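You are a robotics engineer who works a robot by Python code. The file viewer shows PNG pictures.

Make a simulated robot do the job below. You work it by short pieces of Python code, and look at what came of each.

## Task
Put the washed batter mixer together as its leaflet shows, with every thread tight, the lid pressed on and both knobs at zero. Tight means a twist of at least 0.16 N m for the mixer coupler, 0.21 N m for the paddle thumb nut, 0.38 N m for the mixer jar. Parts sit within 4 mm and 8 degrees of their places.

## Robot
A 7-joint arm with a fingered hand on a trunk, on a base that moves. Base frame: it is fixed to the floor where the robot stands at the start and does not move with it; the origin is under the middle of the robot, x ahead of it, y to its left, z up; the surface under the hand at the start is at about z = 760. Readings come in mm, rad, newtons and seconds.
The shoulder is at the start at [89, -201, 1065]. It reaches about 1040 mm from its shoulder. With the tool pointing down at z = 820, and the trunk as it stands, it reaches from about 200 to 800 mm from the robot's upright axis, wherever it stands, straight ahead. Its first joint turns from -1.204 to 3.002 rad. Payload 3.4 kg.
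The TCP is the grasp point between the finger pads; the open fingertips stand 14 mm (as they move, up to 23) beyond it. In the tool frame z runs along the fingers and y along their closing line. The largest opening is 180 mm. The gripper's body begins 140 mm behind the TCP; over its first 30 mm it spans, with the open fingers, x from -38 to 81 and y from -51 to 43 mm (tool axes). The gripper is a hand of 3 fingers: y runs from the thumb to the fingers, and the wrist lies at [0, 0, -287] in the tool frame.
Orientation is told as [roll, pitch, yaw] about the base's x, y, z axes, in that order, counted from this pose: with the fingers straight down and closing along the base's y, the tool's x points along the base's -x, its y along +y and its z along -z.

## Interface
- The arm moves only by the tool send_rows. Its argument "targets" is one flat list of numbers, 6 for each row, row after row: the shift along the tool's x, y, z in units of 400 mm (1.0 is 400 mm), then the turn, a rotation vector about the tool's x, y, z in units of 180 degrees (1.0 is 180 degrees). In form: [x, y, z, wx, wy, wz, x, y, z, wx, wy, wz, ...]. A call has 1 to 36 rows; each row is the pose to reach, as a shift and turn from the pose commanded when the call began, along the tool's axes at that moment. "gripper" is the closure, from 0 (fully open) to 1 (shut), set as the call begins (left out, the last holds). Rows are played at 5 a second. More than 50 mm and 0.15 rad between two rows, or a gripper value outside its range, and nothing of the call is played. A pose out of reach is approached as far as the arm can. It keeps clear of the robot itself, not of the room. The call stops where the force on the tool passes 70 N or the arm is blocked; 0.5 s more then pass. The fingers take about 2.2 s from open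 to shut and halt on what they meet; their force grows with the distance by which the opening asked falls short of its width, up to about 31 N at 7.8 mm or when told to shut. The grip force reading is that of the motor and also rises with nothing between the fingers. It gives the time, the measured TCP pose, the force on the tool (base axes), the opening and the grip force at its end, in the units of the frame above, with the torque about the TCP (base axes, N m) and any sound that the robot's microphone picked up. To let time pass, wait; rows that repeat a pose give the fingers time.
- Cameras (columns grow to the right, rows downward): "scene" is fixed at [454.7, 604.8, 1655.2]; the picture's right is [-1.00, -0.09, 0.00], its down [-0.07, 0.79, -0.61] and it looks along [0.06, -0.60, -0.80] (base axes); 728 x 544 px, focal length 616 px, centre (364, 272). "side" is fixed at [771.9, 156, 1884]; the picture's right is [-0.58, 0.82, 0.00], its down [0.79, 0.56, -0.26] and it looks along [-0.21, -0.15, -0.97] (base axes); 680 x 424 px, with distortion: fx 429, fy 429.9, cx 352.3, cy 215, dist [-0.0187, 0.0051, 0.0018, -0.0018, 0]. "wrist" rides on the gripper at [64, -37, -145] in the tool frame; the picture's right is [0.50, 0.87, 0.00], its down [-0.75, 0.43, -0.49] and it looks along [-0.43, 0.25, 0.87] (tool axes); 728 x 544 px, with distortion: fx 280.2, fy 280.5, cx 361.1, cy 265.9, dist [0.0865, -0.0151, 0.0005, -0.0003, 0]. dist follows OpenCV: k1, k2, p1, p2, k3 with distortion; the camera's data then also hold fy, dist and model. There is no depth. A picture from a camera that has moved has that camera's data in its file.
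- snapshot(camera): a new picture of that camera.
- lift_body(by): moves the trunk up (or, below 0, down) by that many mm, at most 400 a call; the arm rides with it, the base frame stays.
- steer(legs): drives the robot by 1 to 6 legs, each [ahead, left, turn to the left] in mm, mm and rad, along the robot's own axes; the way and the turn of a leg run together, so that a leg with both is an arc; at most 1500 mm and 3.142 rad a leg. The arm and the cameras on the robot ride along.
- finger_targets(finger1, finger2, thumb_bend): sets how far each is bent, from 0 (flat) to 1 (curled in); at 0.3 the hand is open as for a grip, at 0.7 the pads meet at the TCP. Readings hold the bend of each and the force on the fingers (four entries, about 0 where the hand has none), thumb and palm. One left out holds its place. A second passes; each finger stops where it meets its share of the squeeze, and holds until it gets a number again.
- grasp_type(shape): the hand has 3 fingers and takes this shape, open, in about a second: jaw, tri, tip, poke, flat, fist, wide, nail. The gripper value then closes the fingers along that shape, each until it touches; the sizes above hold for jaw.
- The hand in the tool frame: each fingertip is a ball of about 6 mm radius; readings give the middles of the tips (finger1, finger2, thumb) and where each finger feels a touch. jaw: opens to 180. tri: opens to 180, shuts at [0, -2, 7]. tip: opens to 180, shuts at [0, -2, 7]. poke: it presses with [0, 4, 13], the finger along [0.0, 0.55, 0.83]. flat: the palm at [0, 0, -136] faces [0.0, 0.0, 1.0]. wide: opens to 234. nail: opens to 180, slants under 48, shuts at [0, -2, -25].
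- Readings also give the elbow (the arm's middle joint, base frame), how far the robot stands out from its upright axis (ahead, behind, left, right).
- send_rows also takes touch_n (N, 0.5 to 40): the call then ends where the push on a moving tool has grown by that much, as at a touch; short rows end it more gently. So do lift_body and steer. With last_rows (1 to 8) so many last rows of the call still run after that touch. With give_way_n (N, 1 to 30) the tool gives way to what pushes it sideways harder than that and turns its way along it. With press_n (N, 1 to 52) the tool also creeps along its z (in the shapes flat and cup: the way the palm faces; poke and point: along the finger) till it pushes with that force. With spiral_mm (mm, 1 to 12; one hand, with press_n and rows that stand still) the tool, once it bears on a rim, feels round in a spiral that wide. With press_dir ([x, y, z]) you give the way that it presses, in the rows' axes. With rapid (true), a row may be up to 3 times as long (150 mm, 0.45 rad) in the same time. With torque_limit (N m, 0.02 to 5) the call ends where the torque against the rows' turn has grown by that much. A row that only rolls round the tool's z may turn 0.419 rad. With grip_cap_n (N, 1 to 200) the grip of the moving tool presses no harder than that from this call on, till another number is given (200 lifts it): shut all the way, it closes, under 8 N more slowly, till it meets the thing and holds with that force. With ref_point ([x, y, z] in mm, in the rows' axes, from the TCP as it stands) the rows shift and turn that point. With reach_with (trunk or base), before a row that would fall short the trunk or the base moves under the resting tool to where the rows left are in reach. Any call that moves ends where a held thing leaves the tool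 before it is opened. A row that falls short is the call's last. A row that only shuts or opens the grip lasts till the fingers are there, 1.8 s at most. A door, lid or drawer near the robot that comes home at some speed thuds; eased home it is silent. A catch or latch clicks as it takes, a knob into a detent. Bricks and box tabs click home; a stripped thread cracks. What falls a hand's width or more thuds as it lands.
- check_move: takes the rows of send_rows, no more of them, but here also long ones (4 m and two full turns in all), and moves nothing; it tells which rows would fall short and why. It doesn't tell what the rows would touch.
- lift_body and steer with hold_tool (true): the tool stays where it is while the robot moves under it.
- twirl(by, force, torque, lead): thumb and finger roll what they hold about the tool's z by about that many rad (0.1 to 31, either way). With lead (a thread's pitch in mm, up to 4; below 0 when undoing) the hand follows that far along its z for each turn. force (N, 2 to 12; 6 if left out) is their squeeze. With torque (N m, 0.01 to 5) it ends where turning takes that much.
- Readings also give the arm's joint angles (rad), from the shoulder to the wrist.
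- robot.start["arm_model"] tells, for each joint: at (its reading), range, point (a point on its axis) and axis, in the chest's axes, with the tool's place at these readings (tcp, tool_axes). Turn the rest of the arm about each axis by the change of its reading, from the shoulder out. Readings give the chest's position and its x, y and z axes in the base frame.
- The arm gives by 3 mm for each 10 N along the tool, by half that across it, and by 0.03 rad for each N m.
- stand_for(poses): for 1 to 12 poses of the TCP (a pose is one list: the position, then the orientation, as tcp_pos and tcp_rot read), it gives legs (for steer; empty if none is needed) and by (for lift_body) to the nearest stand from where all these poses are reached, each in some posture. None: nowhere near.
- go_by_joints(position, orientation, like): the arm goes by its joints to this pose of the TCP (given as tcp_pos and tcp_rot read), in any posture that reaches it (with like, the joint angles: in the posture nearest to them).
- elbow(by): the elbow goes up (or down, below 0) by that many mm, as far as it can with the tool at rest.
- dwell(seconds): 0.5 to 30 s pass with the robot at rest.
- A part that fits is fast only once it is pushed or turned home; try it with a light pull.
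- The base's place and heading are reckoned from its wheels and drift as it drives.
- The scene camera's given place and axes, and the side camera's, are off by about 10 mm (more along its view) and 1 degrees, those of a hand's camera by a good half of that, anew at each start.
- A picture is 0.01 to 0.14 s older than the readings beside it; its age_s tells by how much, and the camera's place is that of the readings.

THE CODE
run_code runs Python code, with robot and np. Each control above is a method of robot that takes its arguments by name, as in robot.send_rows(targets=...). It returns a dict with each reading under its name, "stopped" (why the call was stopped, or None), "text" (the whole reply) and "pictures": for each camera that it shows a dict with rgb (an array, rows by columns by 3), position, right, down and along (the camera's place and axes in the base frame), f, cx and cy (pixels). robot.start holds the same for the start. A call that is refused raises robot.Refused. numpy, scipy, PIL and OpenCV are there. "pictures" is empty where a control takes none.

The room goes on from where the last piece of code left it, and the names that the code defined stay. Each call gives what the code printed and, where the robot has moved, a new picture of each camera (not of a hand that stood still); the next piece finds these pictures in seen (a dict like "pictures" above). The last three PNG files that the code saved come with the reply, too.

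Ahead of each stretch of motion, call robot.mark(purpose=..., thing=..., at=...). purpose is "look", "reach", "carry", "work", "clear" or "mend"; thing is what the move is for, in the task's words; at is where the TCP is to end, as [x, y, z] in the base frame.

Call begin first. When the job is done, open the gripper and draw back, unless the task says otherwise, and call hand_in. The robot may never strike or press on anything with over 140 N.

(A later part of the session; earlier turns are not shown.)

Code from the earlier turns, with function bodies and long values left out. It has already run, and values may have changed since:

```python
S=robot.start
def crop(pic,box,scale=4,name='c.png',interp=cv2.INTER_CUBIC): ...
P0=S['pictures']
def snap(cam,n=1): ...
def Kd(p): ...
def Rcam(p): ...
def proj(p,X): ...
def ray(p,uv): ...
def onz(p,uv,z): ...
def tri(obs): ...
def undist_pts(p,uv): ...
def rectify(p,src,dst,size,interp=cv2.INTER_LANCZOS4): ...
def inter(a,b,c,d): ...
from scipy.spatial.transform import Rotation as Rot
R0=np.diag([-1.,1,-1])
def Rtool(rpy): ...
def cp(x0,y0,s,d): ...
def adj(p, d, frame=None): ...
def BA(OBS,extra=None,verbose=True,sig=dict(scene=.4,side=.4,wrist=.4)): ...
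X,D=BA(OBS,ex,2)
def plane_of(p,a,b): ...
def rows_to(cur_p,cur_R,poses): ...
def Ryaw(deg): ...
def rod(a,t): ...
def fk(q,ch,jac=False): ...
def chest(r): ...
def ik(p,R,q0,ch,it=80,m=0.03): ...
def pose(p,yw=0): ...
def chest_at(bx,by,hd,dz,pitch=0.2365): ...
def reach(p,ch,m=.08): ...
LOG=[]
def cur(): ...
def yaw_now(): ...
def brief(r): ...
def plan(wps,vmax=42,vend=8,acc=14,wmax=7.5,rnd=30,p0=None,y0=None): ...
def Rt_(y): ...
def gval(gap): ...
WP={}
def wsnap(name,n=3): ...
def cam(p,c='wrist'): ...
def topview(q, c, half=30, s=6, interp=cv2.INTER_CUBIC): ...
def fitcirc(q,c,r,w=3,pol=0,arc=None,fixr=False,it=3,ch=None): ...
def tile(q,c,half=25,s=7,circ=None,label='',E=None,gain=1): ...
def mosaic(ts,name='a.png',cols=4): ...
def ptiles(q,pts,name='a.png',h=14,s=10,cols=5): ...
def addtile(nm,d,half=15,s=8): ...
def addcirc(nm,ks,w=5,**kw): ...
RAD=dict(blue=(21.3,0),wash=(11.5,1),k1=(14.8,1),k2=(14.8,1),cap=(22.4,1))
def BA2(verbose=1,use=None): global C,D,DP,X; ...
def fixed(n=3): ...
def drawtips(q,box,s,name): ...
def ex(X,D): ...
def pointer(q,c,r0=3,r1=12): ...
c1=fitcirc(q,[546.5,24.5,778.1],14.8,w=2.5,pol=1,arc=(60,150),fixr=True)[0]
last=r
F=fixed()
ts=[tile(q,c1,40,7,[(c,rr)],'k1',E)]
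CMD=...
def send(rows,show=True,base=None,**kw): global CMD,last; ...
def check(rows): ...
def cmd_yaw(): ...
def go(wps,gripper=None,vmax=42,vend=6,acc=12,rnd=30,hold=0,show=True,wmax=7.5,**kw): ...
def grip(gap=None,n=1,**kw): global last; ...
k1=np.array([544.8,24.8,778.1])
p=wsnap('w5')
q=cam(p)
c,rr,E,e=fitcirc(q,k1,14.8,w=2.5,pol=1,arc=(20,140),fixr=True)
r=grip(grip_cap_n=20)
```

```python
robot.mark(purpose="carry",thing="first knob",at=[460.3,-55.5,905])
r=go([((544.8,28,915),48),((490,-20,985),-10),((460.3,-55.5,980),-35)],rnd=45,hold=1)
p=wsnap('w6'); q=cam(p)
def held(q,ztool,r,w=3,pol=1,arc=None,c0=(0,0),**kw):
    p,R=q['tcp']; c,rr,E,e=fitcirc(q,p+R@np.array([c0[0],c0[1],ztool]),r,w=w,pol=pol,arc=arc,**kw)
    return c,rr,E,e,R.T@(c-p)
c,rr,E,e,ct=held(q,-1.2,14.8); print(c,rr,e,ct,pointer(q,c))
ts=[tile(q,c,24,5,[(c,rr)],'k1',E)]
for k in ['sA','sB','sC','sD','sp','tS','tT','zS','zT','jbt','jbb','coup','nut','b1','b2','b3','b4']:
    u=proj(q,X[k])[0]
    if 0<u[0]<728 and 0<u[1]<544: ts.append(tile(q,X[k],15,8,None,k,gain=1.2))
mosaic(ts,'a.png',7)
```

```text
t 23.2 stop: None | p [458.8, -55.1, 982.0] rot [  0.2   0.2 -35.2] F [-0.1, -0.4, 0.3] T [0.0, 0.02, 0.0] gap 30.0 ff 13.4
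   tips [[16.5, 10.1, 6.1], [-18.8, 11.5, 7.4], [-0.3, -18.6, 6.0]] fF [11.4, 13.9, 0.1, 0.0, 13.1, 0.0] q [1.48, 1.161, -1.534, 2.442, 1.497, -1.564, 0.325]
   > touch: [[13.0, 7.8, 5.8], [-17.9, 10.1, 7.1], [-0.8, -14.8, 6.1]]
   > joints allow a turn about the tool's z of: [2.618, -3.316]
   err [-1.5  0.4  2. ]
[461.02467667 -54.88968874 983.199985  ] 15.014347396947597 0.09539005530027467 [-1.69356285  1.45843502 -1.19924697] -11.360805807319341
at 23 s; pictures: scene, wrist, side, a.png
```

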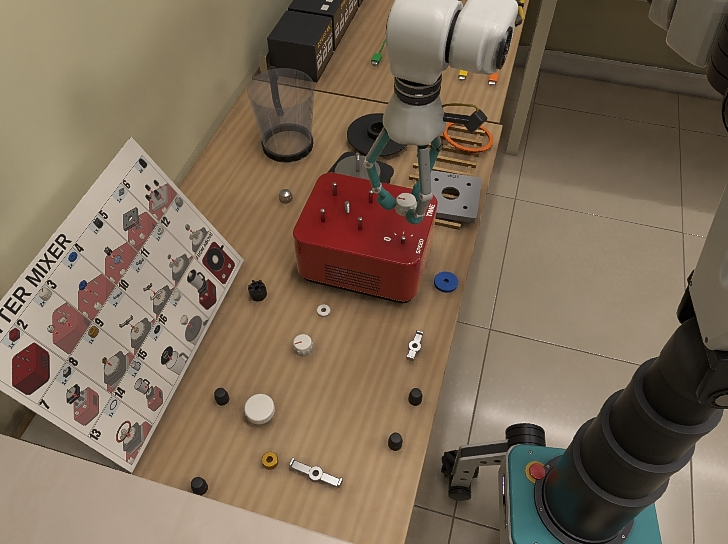

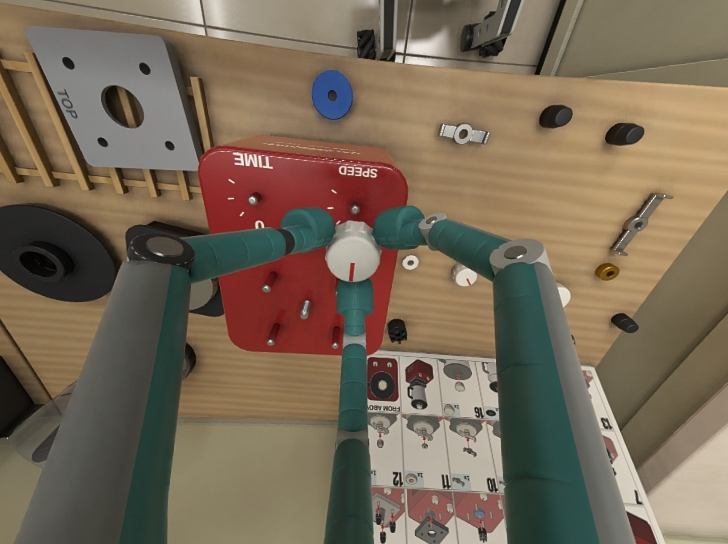

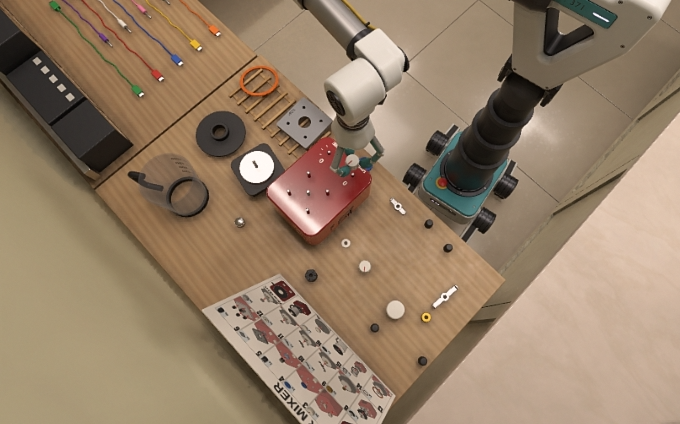

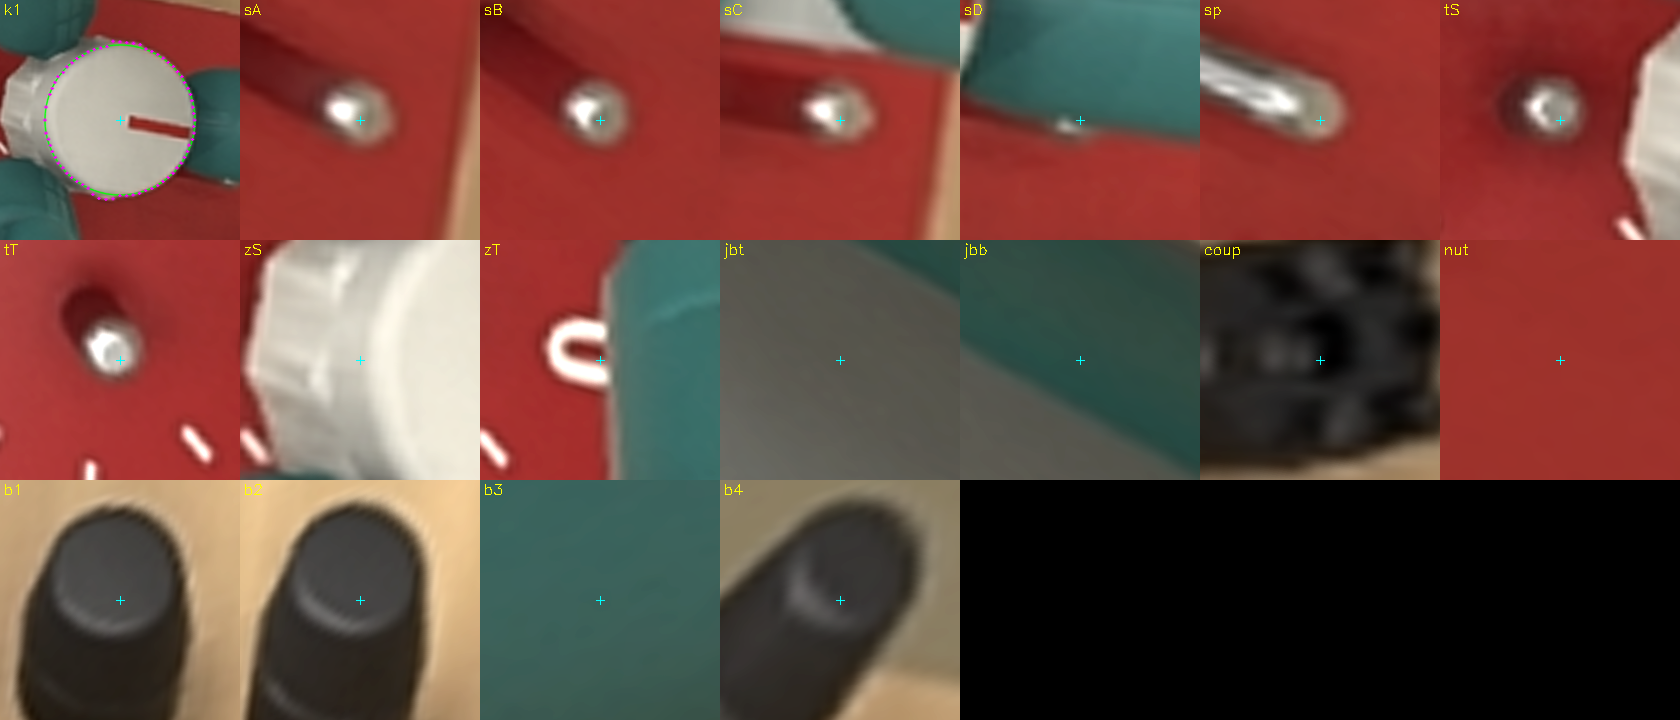

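```python
addtile('w6',dict(sA=(122,116),sB=(120,114),sC=(121,114),sp=(117,110),tS=(116,109),tT=(114,113),b1=(114,95),b2=(115,92)))
RAD['ph']=(18,-1)
ts=addcirc('w6',['blue','wash','ps','k2'],w=3)
ts+=addcirc('w4b',['k2','cap'],w=3)+addcirc('w5',['k2','cap'],w=3)
q=cam(WP['w6'])
for k in ['ph','ph1','ph2','lid','spc','pl']: ts.append(tile(q,X[k],30,5,None,k,gain=1.3))
mosaic(ts,'a.png',6)
BA2(1)
```

```text
w6 blue [374.9 -71.2 767.1] 21.4 0.18
w6 wash [589.5  14.3 763.6] 11.7 0.11
w6 ps [425.4  72.8 767.1] 10.0 0.11
w6 k2 [614.   92.  778.1] 14.8 0.11
w4b k2 [615.2  88.7 778.1] 14.8 0.1
w4b cap [662.2 214.4 782.3] 22.7 0.31
w5 k2 [614.4  90.1 778.1] 14.9 0.1
w5 cap [661.9 216.4 782.3] 22.5 0.27
rms 0.5128286487876197
scene [ -6.49  -2.84 -15.64] [ 0.09 -0.14 -0.46] sd [3.54 3.54 3.45] [0.17 0.2  0.23]
side [ 4.7  -6.02 -3.79] [-0.09  0.07  0.48] sd [4.19 3.74 4.  ] [0.19 0.21 0.26]
wrist [ 4.42 -1.83  3.42] [-0.02  0.26  0.29] sd [0.52 1.75 3.  ] [0.08 0.15 0.23]
  w1 [ 0.12  0.01 -0.25] [0.   0.09 0.06]
  w2 [-0.1   0.03 -0.07] [ 0.01 -0.01 -0.01]
  w0 [-0.13  0.11 -1.14] [0.06 0.1  0.05]
  w3 [-0.27  0.02 -0.23] [-0.   -0.1   0.03]
  w6 [-0.04 -0.12  0.69] [-0.01 -0.07 -0.02]
  w4b [0.4  0.21 0.06] [-0.04  0.1  -0.04]
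  w5 [-0.03 -0.14  0.06] [ 0.04  0.   -0.  ]
b1 [421.1 166.1 783.2] [0.9 0.7 3.5] 
b2 [447.7 243.2 783.2] [1.2 0.8 3.5] 
b3 [727.5 197.5 783.1] [1.2 1.7 3.5] 
b4 [725.3 338.9 783.2] [1.7 1.8 3.5] 
blue [376.2 -71.6 766.2] [0.6 0.5 3.7] 
cap [661.9 215.6 782.6] [1.1 1.4 3.5] 
coup [712.9 -11.5 779.8] [0.9 1.5 3.7] 
jbb [ 562.7 -296.   811.4] [1.6 1.5 4.1] 
jbt [ 562.8 -296.8  854.6] [1.6 1.5 4. ] side(-0.5,-0.9)
k1old [469.2  37.7 778.1] [0.5 0.6 3.5] 
k2 [614.6  90.2 778. ] [0.7 1.1 3.5] 
lid [ 533.3 -459.   790. ] [2.3 3.2 5. ] 
nut [ 706.8 -256.2  765.8] [1.6 2.4 4.6] 
ph [ 372.9 -282.9  780.7] [1.6 2.3 4.5] 
ph1 [ 402.6 -318.2  781.8] [1.7 2.4 4.6] 
ph2 [ 336.6 -311.5  780.8] [1.7 2.4 4.6] 
pl [560.9 303.6 766.7] [1.4 1.2 3.5] 
ps [426.7  71.4 767. ] [0.5 0.5 3.5] 
sA [ 587.5 -154.1  909.9] [1.  0.9 3.5] side(-0.2,-0.5)
sB [ 522.7 -142.   909.9] [0.9 0.6 3.5] 
sC [599.4 -89.3 909.8] [0.8 0.9 3.5] 
sD [534.6 -77.3 909.9] [0.7 0.6 3.5] 
sp [ 561.3 -115.8  905.5] [0.9 0.8 3.5] 
spc [632.  290.8 769.4] [1.4 1.4 3.5] 
tS [460.6 -54.8 896.4] [0.5 0.4 3.5] 
tT [ 445.6 -137.2  896.4] [0.8 0.5 3.5] 
wash [590.5  13.  763.5] [0.6 0.9 3.5] 
zS [487.1 -59.6 884.9] [0.5 0.5 3.5] 
zT [ 472.2 -141.8  884.9] [0.8 0.6 3.5]
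at 23 s; pictures: a.png
```

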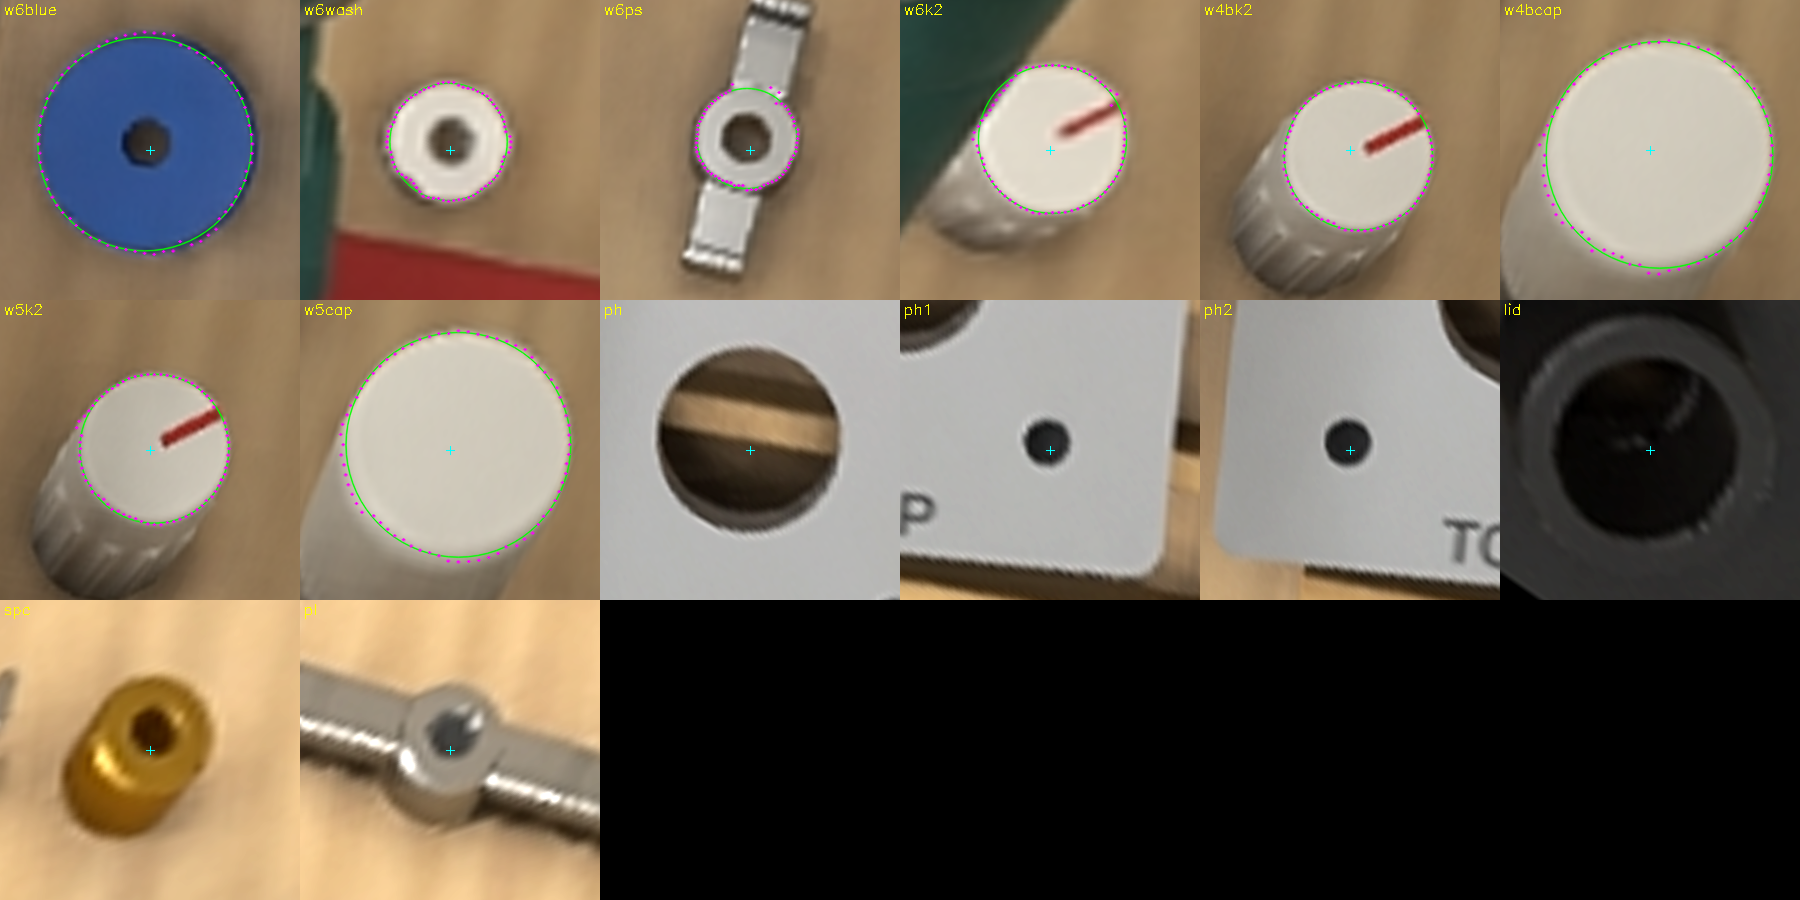

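```python
q=cam(WP['w6']); c,rr,E,e,ct=held(q,-1.2,14.8,c0=ct[:2]); print(ct,rr,pointer(q,c))
def tcp_for(P,ct,yw): return np.array(P,float)-np.r_[(Ryaw(yw)@np.r_[ct[:2],0])[:2],0]
def studs(q,ks=('sA','sB','sC','sD','sp','tS','tT'),w=2):
    out={};ts=[]
    for k in ks:
        u=proj(q,X[k])[0]
        if not(5<u[0]<723 and 5<u[1]<539): continue
        c,r,E,e=fitcirc(q,X[k]-[0,0,.5],3.7,w=w,ch=(0,1,1),fixr=True)
        out[k]=c[:2]-X[k][:2]; ts.append(tile(q,X[k]-[0,0,.5],12,10,[(c,r)],k+' %.1f %.1f e%.2f'%(*out[k],e),E))
    return out,ts
o,ts=studs(q); print(o)
t=tcp_for([*X['tS'][:2],922],ct,-34)
r=go([(t,-34)],vmax=20,vend=3,acc=7,hold=1)
p=wsnap('w7'); q=cam(p)
c,rr,E,e,ct=held(q,-1.2,14.8,c0=ct[:2]); print(c,ct,rr,pointer(q,c))
o,ts2=studs(q); print(o)
mosaic(ts+ts2+[tile(q,c,24,5,[(c,rr)],'k1',E)],'a.png',7)
```

```text
[-2.26615106  1.82842222 -1.20023783] 14.996963768902747 -11.494645073261665
{'sA': array([ 0.92565428, -0.11379967]), 'sB': array([0.47517067, 0.03908446]), 'sC': array([ 1.03309013, -0.22327151]), 'sD': array([1.45463089, 0.56748327]), 'sp': array([0.02931336, 0.50765772]), 'tS': array([-0.63654645,  1.45068269]), 'tT': array([0.62987431, 0.86975895])}
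t 24.8 stop: None | p [457.2, -54.3, 922.7] rot [ -0.2   0.2 -34.2] F [-0.6, 0.0, -0.5] T [-0.04, 0.01, 0.0] gap 30.7 ff 14.3
   tips [[16.5, 10.1, 6.1], [-18.8, 11.5, 7.4], [-0.3, -18.6, 6.0]] fF [11.8, 14.3, 0.0, 0.0, 13.3, 0.0] q [1.36, 1.143, -1.604, 2.417, 1.33, -1.491, 0.314]
   > touch: [[12.7, 7.7, 5.7], [-16.4, 9.9, 7.5], [-1.0, -16.1, 7.9]]
   > joints allow a turn about the tool's z of: [2.618, -3.316]
   err [-0.5  0.7  0.7]
[459.78107759 -52.93592762 923.88360261] [-1.3630402   2.57433493 -1.19937118] 14.97867543369559 -9.757430653861796
{'sA': array([-0.28476311,  2.26982788]), 'sB': array([0.22503923, 2.20321306]), 'sC': array([-0.46385053,  1.90221405]), 'sD': array([-0.02529059,  1.792542  ]), 'sp': array([-0.50276056,  2.25314338]), 'tS': array([-0.29808193, -3.23076725]), 'tT': array([-0.4420681 ,  2.23750624])}
at 25 s; pictures: scene, wrist, side, a.png
```

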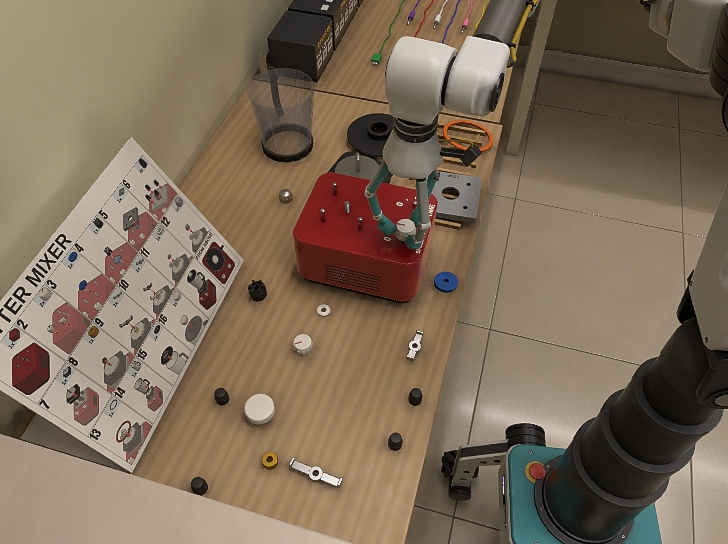

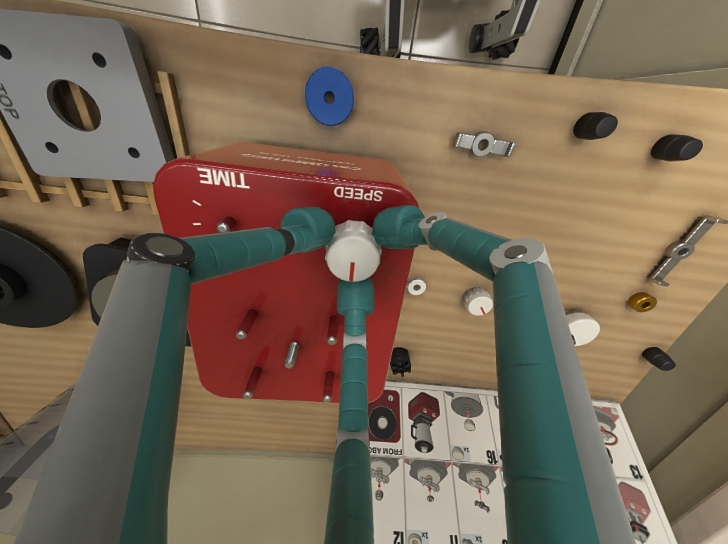

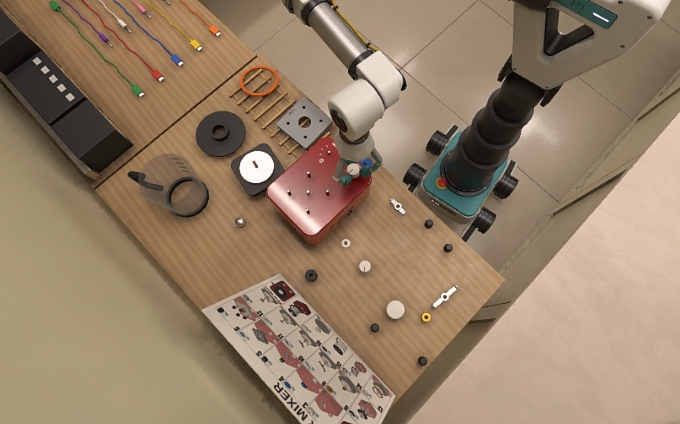

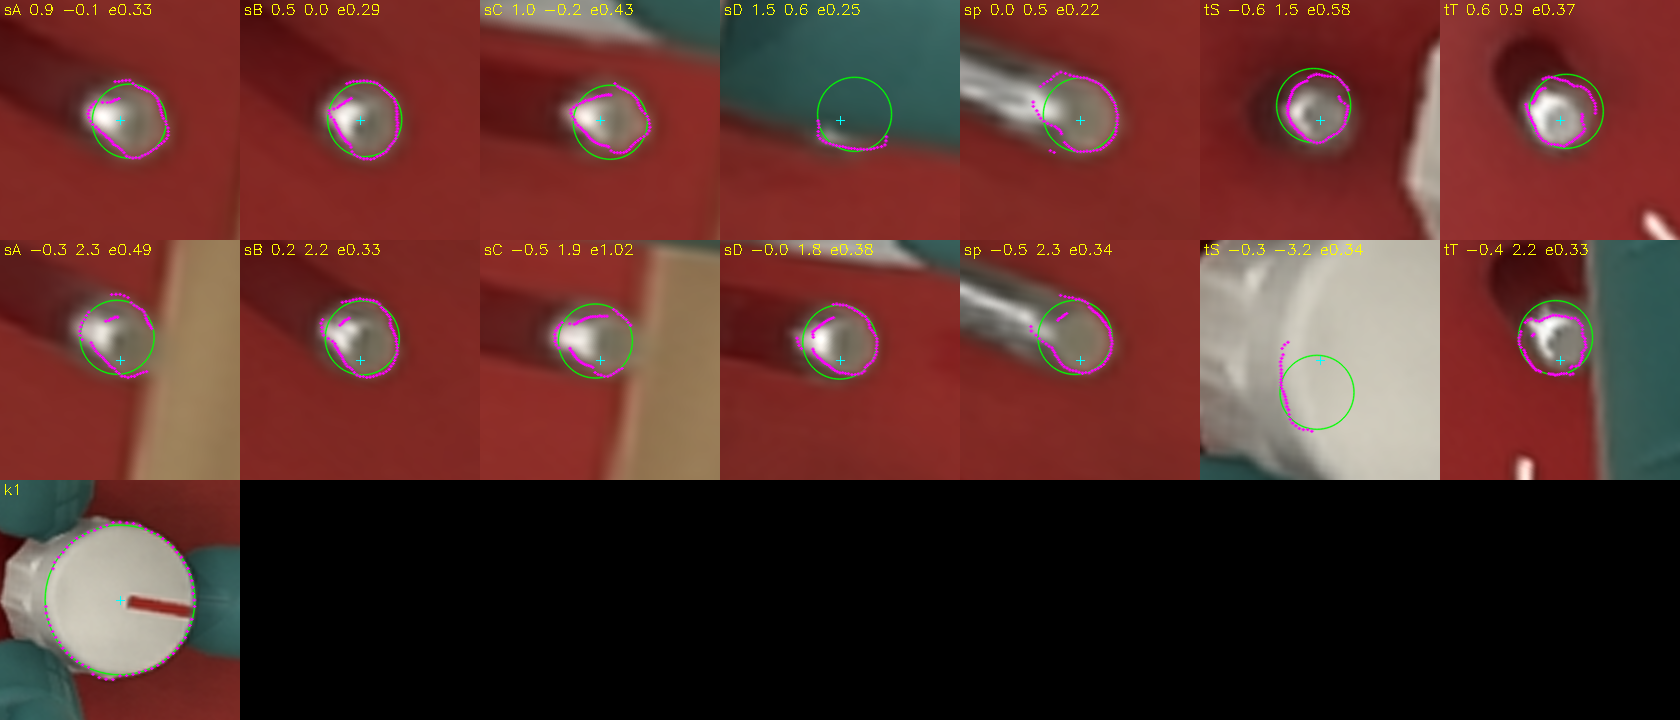

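```python
for i in range(2):
    r=robot.snapshot(camera='wrist'); print({k:v for k,v in r.items() if k!='pictures'}); pp=r['pictures']['wrist']; print(pp['position'],pp['along'],pp['age_s'])
for n,p in WP.items():
    if 'tcp' in p:
        t,R=p['tcp']; print(n,np.round(R.T@(p['position']-t),2),np.round(R.T@p['along'],4),np.round(R.T@p['right'],4))
t,R=np.array(S['tcp_pos']),Rtool(S['tcp_rot']); p=P0['wrist']; print(np.round(R.T@(p['position']-t),2),np.round(R.T@p['along'],4),np.round(R.T@p['right'],4))
```

```text
{'stopped': None, 'text': 'taken', 'taken': ''}
[ 384.7  -47.7 1070.1] [ 0.4861 -0.0354 -0.8732] 0.108
{'stopped': None, 'text': 'taken', 'taken': ''}
[ 384.7  -47.7 1070.1] [ 0.4861 -0.0354 -0.8732] 0.108
w1 [  63.44  -36.64 -146.17] [-0.4255  0.2449  0.8712] [0.5017 0.8651 0.0019]
w2 [  63.33  -36.13 -146.84] [-0.4259  0.2494  0.8697] [ 0.499   0.8666 -0.0042]
w3 [  63.36  -36.06 -144.93] [-0.4283  0.2478  0.869 ] [0.5014 0.8651 0.0003]
w4 [  64.78  -37.49 -146.3 ] [-0.4285  0.2452  0.8697] [0.4993 0.8665 0.0017]
w4b [  64.77  -37.35 -146.3 ] [-0.4288  0.2444  0.8697] [0.499  0.8666 0.0024]
w5 [  64.85  -35.71 -146.8 ] [-0.4271  0.2461  0.8701] [ 0.4973  0.8676 -0.0013]
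w6 [  63.75  -36.82 -147.56] [-0.425   0.247   0.8708] [ 0.5025  0.8646 -0.    ]
w7 [  64.26  -35.89 -147.  ] [-0.4254  0.2475  0.8705] [ 0.5021  0.8647 -0.0005]
[  62.5  -36.7 -145.5] [-0.426   0.2471  0.8703] [ 0.5005  0.8657 -0.0008]
at 25 s; pictures: none, as the robot has not moved
```

```python
MNT_t=np.array([64.,-36.7,-146.3]); 
Rm=np.mean([p['tcp'][1].T@Rcam(p).T for p in WP.values() if 'tcp' in p],0); u,_,vt=np.linalg.svd(Rm); MNT_R=u@vt
def tool_of(p):
    Rc=Rcam(p).T; u,_,vt=np.linalg.svd(Rc); R=u@vt@MNT_R.T; return np.array(p['position'])-R@MNT_t,R
def wsnap(name,n=3):
    p=snap('wrist',n); p['rd']=cur(); p['cmd']=(CMD[0].copy(),CMD[1].copy()); p['tcp']=tool_of(p); p['tips']=np.array(last['fingertips']); WP[name]=p; return p
def down(dz,dxy=(0,0),step=2.5,dyaw=0,pre=0,**kw):
    p0=CMD[0].copy(); y=cmd_yaw(); n=max(1,int(np.ceil(abs(dz)/step))); rows=[]
    for i in range(1,n+1):
        f=min(1,i/max(1,pre)); rows.append((p0+[dxy[0]*f,dxy[1]*f,-dz*i/n],y+dyaw*f))
    return send(rows,**kw)
robot.mark(purpose="carry",thing="first knob",at=[458,-55,903])
r=down(23,(.5,.2),step=2.3,dyaw=-.3,pre=2,touch_n=6)
```

```text
t 26.6 stop: stopped in row 7: the force on the tool changed by as much as was asked; the commanded pose now lies on the row's line, as far along as the tool got | p [457.3, -52.8, 915.1] rot [ -0.2   0.1 -34.2] F [0.6, 0.7, 1.3] T [-0.03, 0.01, 0.01] gap 30.0 ff 19.8
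   tips [[14.9, 9.6, 5.7], [-19.7, 11.0, 6.0], [-0.3, -18.6, 6.0]] fF [17.2, 21.1, 0.1, 0.0, 18.8, 0.0] q [1.339, 1.14, -1.611, 2.412, 1.304, -1.48, 0.316]
   > touch: [[12.3, 7.8, 6.5], [-16.0, 9.4, 5.9], [-1.1, -16.0, 5.7]]
   > joints allow a turn about the tool's z of: [2.618, -3.316]
   > stopped in row 7: the force on the tool changed by as much as was asked; the commanded pose now lies on the row's line, as far along as the tool got
   err [-0.9  2.  16.1]
at 27 s; pictures: scene, wrist, side
```

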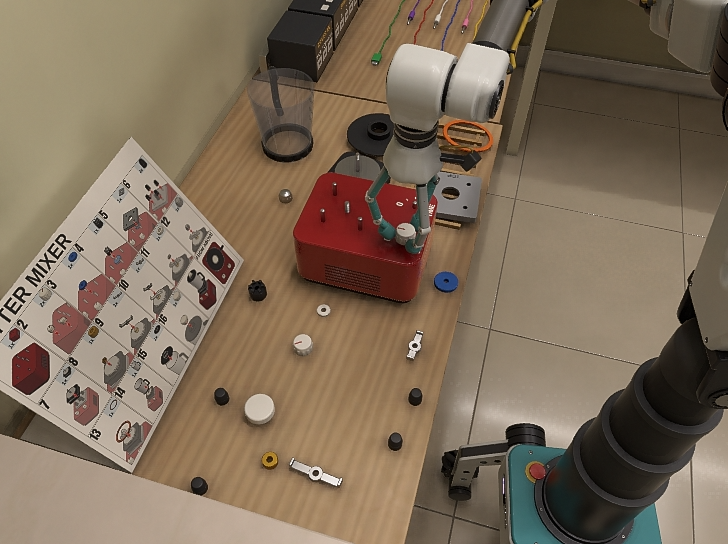

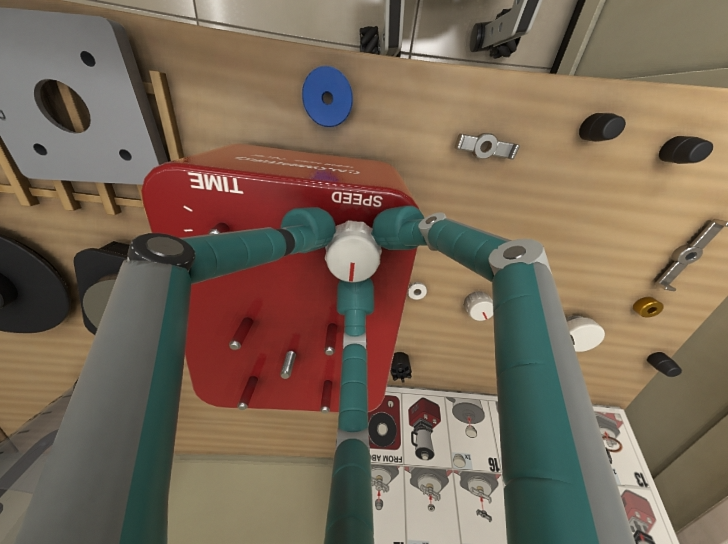

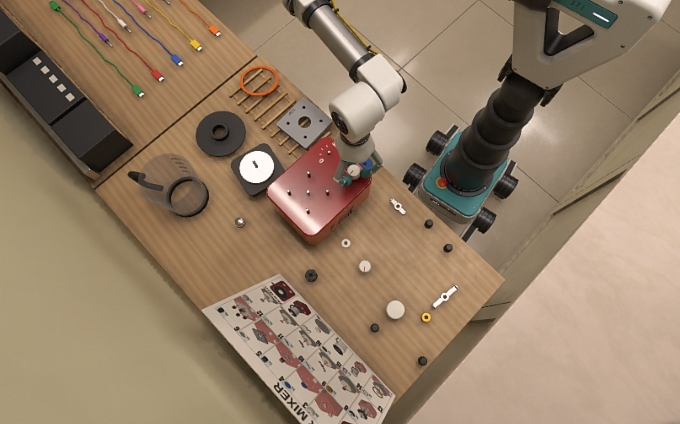

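```python
p=wsnap('w8'); q=cam(p)
c,rr,E,e,ct=held(q,-1.2,14.8,c0=ct[:2]); print(c,ct,rr,pointer(q,c),q['tcp'][0])
o,ts2=studs(q,('sA','sB','sC','sD','sp'),w=2.5); print(o)
mosaic(ts2+[tile(q,c,24,5,[(c,rr)],'k1',E)],'a.png',7)
F=fixed(); crop(F['scene'],(370,200,440,270),14,'b.png')
```

```text
[458.44536847 -53.07300424 914.54815929] [-1.72039969  1.50148519 -1.1983331 ] 15.036666247733624 -10.018798573592981 [456.17259434 -53.34517461 913.36044884]
{'sA': array([-0.82887057,  1.94718816]), 'sB': array([-1.18313351,  1.39982862]), 'sC': array([-2.04318627,  1.17192485]), 'sD': array([-1.30012   ,  0.65612273]), 'sp': array([-1.46700407,  1.4172057 ])}
at 27 s; pictures: a.png, b.png
```

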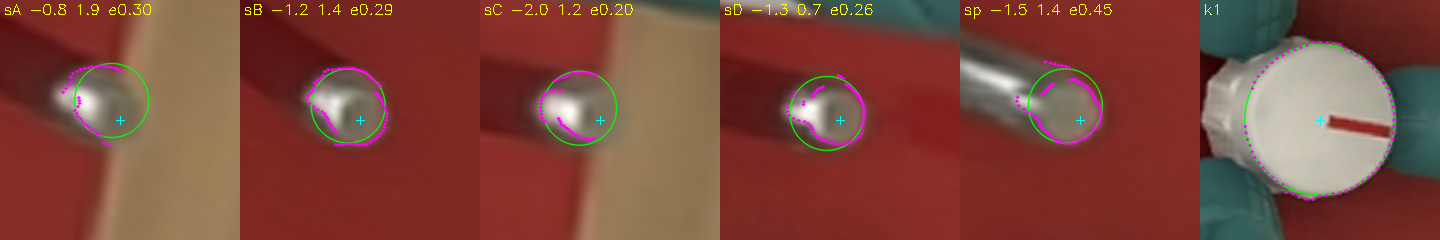

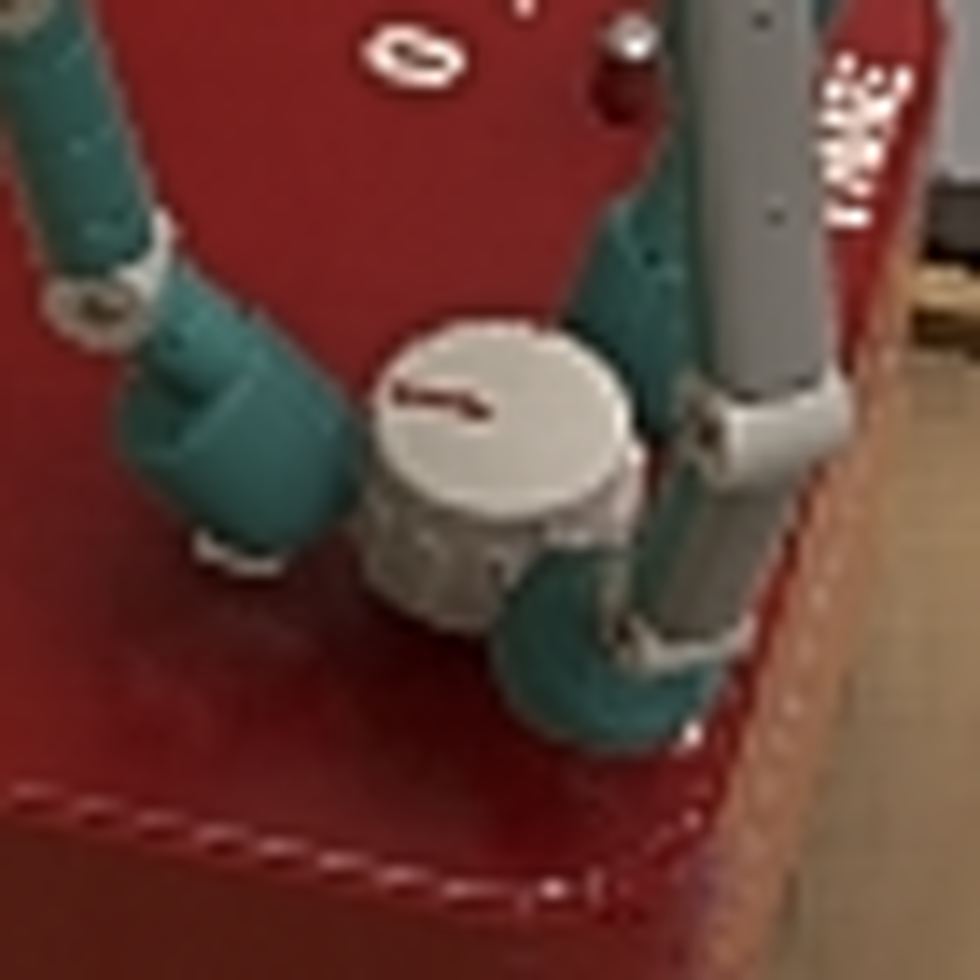

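```python
def press(f,n=3,**kw):
    global last,CMD
    r=robot.send_rows(targets=[0.]*6*n,press_n=f,**kw); last=r; LOG.append({k:v for k,v in r.items() if k!='pictures'}); CMD=list(cur()); brief(r); return r
robot.mark(purpose="work",thing="first knob",at=[458,-54,903])
r=press(18,spiral_mm=4)
```

```text
t 35.5 stop: stopped in row 3: it sank and bears again, or is held from two sides; the commanded pose is now the measured one | p [460.5, -54.1, 899.7] rot [ -0.5   0.3 -34.8] F [-2.4, -0.1, 4.9] T [0.0, -0.06, -0.07] gap 32.1 ff 19.3
   tips [[15.7, 8.3, 5.7], [-19.7, 11.0, 6.0], [-0.3, -18.6, 6.0]] fF [19.0, 20.0, 0.1, 0.1, 21.5, 0.0] q [1.3, 1.127, -1.606, 2.382, 1.278, -1.468, 0.312]
   > mean force: [-0.11, 0.12, 5.65]
   > touch: [[13.2, 7.1, 6.0], [-14.9, 9.5, 6.2], [0.5, -14.8, 6.6]]
   > joints allow a turn about the tool's z of: [2.618, -3.316]
   > the tool went since the first touch: [3.4, -0.5, -13.5]
   > heard: snap
   > stopped in row 3: it sank and bears again, or is held from two sides; the commanded pose is now the measured one
at 35 s; pictures: scene, wrist, side
```

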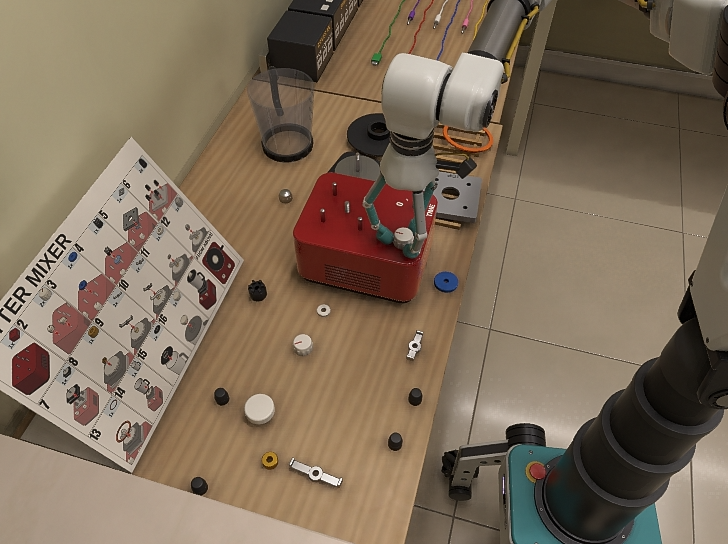

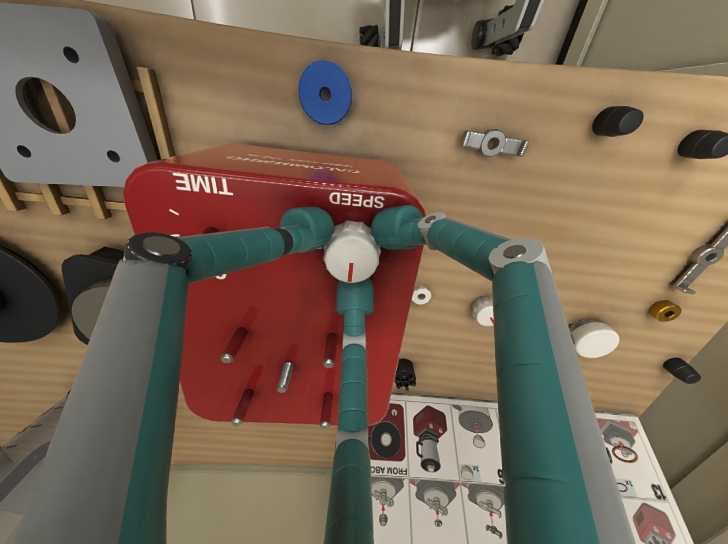

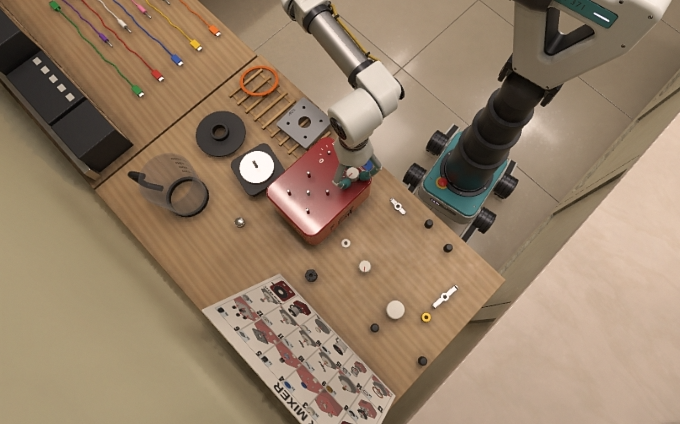

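```python
p=wsnap('w9'); q=cam(p); F=fixed()
o,ts2=studs(q,('sA','sB','sC','sD','sp'),w=2.5); print(o)
for zt in (-1.2,-3,-5):
    c,rr,E,e,ct=held(q,zt,14.8,c0=ct[:2]); print(zt,c,ct,rr,pointer(q,c),q['tcp'][0])
obs=[]
for cn in ('scene','side'):
    cc,rr,E,e=fitcirc(F[cn],[460.6,-54.8,903],14.8,w=2.5,pol=1,fixr=True); print(cn,cc,rr); ts2.append(tile(F[cn],[460.6,-54.8,903],24,5,[(cc,rr)],cn,E)); obs.append((F[cn],proj(F[cn],cc)[0]))
print(tri(obs))
print('mixer yaw',[np.degrees(np.arctan2(*(X[a]-X[b])[1::-1])) for a,b in (('sA','sB'),('sC','sD'),('zS','tS'),('zT','tT'))],[np.degrees(np.arctan2(*(X[a]-X[b])[1::-1]))-90 for a,b in (('sC','sA'),('sD','sB'),('zS','zT'))])
mosaic(ts2,'a.png',7)
```

```text
{'sA': array([1.64675672, 0.50473905]), 'sB': array([-0.26820707,  2.7601821 ]), 'sC': array([1.90235316, 0.40658033]), 'sD': array([ 1.43541761, -1.06625986]), 'sp': array([ 1.18757199, -0.86164667])}
-1.2 [463.27181054 -55.65544055 901.64288528] [-2.25014337  0.94840582 -1.19852768] 15.203158278879036 -10.6938189517711 [460.87371566 -55.15374253 900.46113766]
-3 [462.32140969 -55.49340922 903.44429556] [-1.36916609  0.52649627 -2.99309346] 15.01623758612171 -10.790673465898653 [460.87371566 -55.15374253 900.46113766]
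-5 [461.27262893 -55.32974663 905.451133  ] [-0.40555163  0.04834806 -4.99232943] 14.797747178209663 -10.786295318712646 [460.87371566 -55.15374253 900.46113766]
scene [460.42183401 -56.66465724 903.        ] 14.8
side [459.58274486 -56.11090775 903.        ] 14.8
(array([460.21433177, -55.71733002, 904.28238628]), [array([ 0.1, -0.1]), array([-0. ,  0.1])])
mixer yaw [-10.543344701350112, -10.51916975787072, -10.339932907490622, -9.911593860019385] [-10.381960737756415, -10.438958076140125, -10.26504334543101]
at 35 s; pictures: a.png
```

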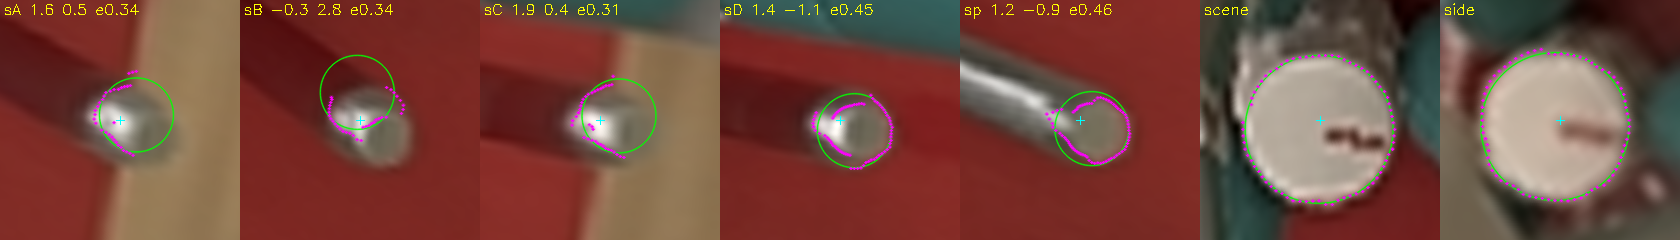

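```python
def studs(q,ks=('sA','sB','sC','sD','sp','tS','tT'),w=2.5,off=(0,0),r0=3.6):
    out={};ts=[]
    im=q['rgb'].astype(np.float32); s=np.clip((im[...,1]+im[...,2])/2-0.35*im[...,0],0,55)*4
    q2=dict(q); q2['rgb']=np.repeat(s[...,None],3,2)
    for k in ks:
        u=proj(q,X[k])[0]
        if not(5<u[0]<723 and 5<u[1]<539): continue
        d=X[k]-q['position']; a=np.degrees(np.arctan2(d[1],d[0])); hw=95 if np.hypot(*d[:2])>.25*abs(d[2]) else 179
        try: c,r,E,e=fitcirc(q2,X[k]+[off[0],off[1],-.5],r0,w=w,pol=1,fixr=True,arc=(a-hw,a+hw))
        except Exception: continue
        out[k]=np.round(c[:2]-X[k][:2],2); ts.append(tile(q,X[k]-[0,0,.5],12,10,[(c,r)],k+' %.1f %.1f e%.2f'%(*out[k],e),E))
    return out,ts
T_=[]
for n in ('w7','w8','w9'):
    o,ts=studs(cam(WP[n]),('sA','sB','sC','sD','sp')); print(n,o); T_+=ts
mosaic(T_,'a.png',5)
MY=-10.4
robot.mark(purpose="clear",thing="first knob",at=[462,-54,935])
r=grip(46)
robot.mark(purpose="reach",thing="second knob",at=[614.6,90.2,776])
p0=CMD[0]
r=go([((p0[0],p0[1],945),-34),((590,66,925),-5),((614.6,90.2,850),0),((614.6,90.2,815),0)],rnd=35,hold=1)
p=wsnap('w10'); q=cam(p)
c,rr,E,e=fitcirc(q,X['k2'],14.8,w=3.5,pol=1); print(c,rr,e,pointer(q,c),q['tcp'][0])
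mosaic([tile(q,X['k2'],40,9,[(c,rr)],'k2',E)],'b.png')
```

```text
w7 {'sA': array([0.01, 1.97]), 'sB': array([0.21, 1.92]), 'sC': array([-0.18,  1.92]), 'sD': array([-0.03,  1.78]), 'sp': array([-0.49,  2.09])}
w8 {'sA': array([0.24, 0.39]), 'sB': array([-0.96,  0.93]), 'sC': array([ 1.21, -0.11]), 'sD': array([-1.27,  0.5 ]), 'sp': array([-1.69,  1.04])}
w9 {'sA': array([ 0.37, -0.98]), 'sB': array([ 1.62, -1.05]), 'sC': array([-2.28,  0.63]), 'sD': array([ 1.47, -1.06]), 'sp': array([ 1.23, -0.88])}
t 37.6 stop: None | p [460.2, -54.5, 899.7] rot [ -0.5   0.3 -34.7] F [0.5, 0.4, 0.6] T [0.0, 0.0, -0.03] gap 45.7 ff 0.1
   tips [[24.7, 14.9, 6.7], [-25.9, 15.4, 6.6], [0.7, -29.1, 7.1]] fF [0.0, 0.0, 0.0, 0.0, 0.0, 0.0] q [1.3, 1.129, -1.606, 2.386, 1.278, -1.47, 0.312]
   > mean force: [-0.28, 0.23, 0.33]
   > joints allow a turn about the tool's z of: [2.618, -3.316]
t 40.1 stop: None | p [615.0, 91.1, 813.6] rot [0.1 0.2 0.2] F [0.5, -0.4, 0.4] T [0.0, -0.01, -0.01] gap 45.7 ff 0.1
   tips [[24.7, 14.9, 6.7], [-25.2, 15.2, 7.8], [0.7, -29.1, 7.1]] fF [0.0, 0.0, 0.0, 0.1, 0.1, 0.0] q [1.267, 0.557, -1.662, 1.737, 1.255, -1.368, -0.346]
   > joints allow a turn about the tool's z of: [3.84, -2.618]
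   err [ 0.4  0.9 -1.4]
[613.86123552  91.89612345 778.0020731 ] 14.913523826072492 0.0902094184832114 27.031575678787068 [615.56416616  90.93328684 813.17596296]
at 40 s; pictures: scene, wrist, side, a.png, b.png
```

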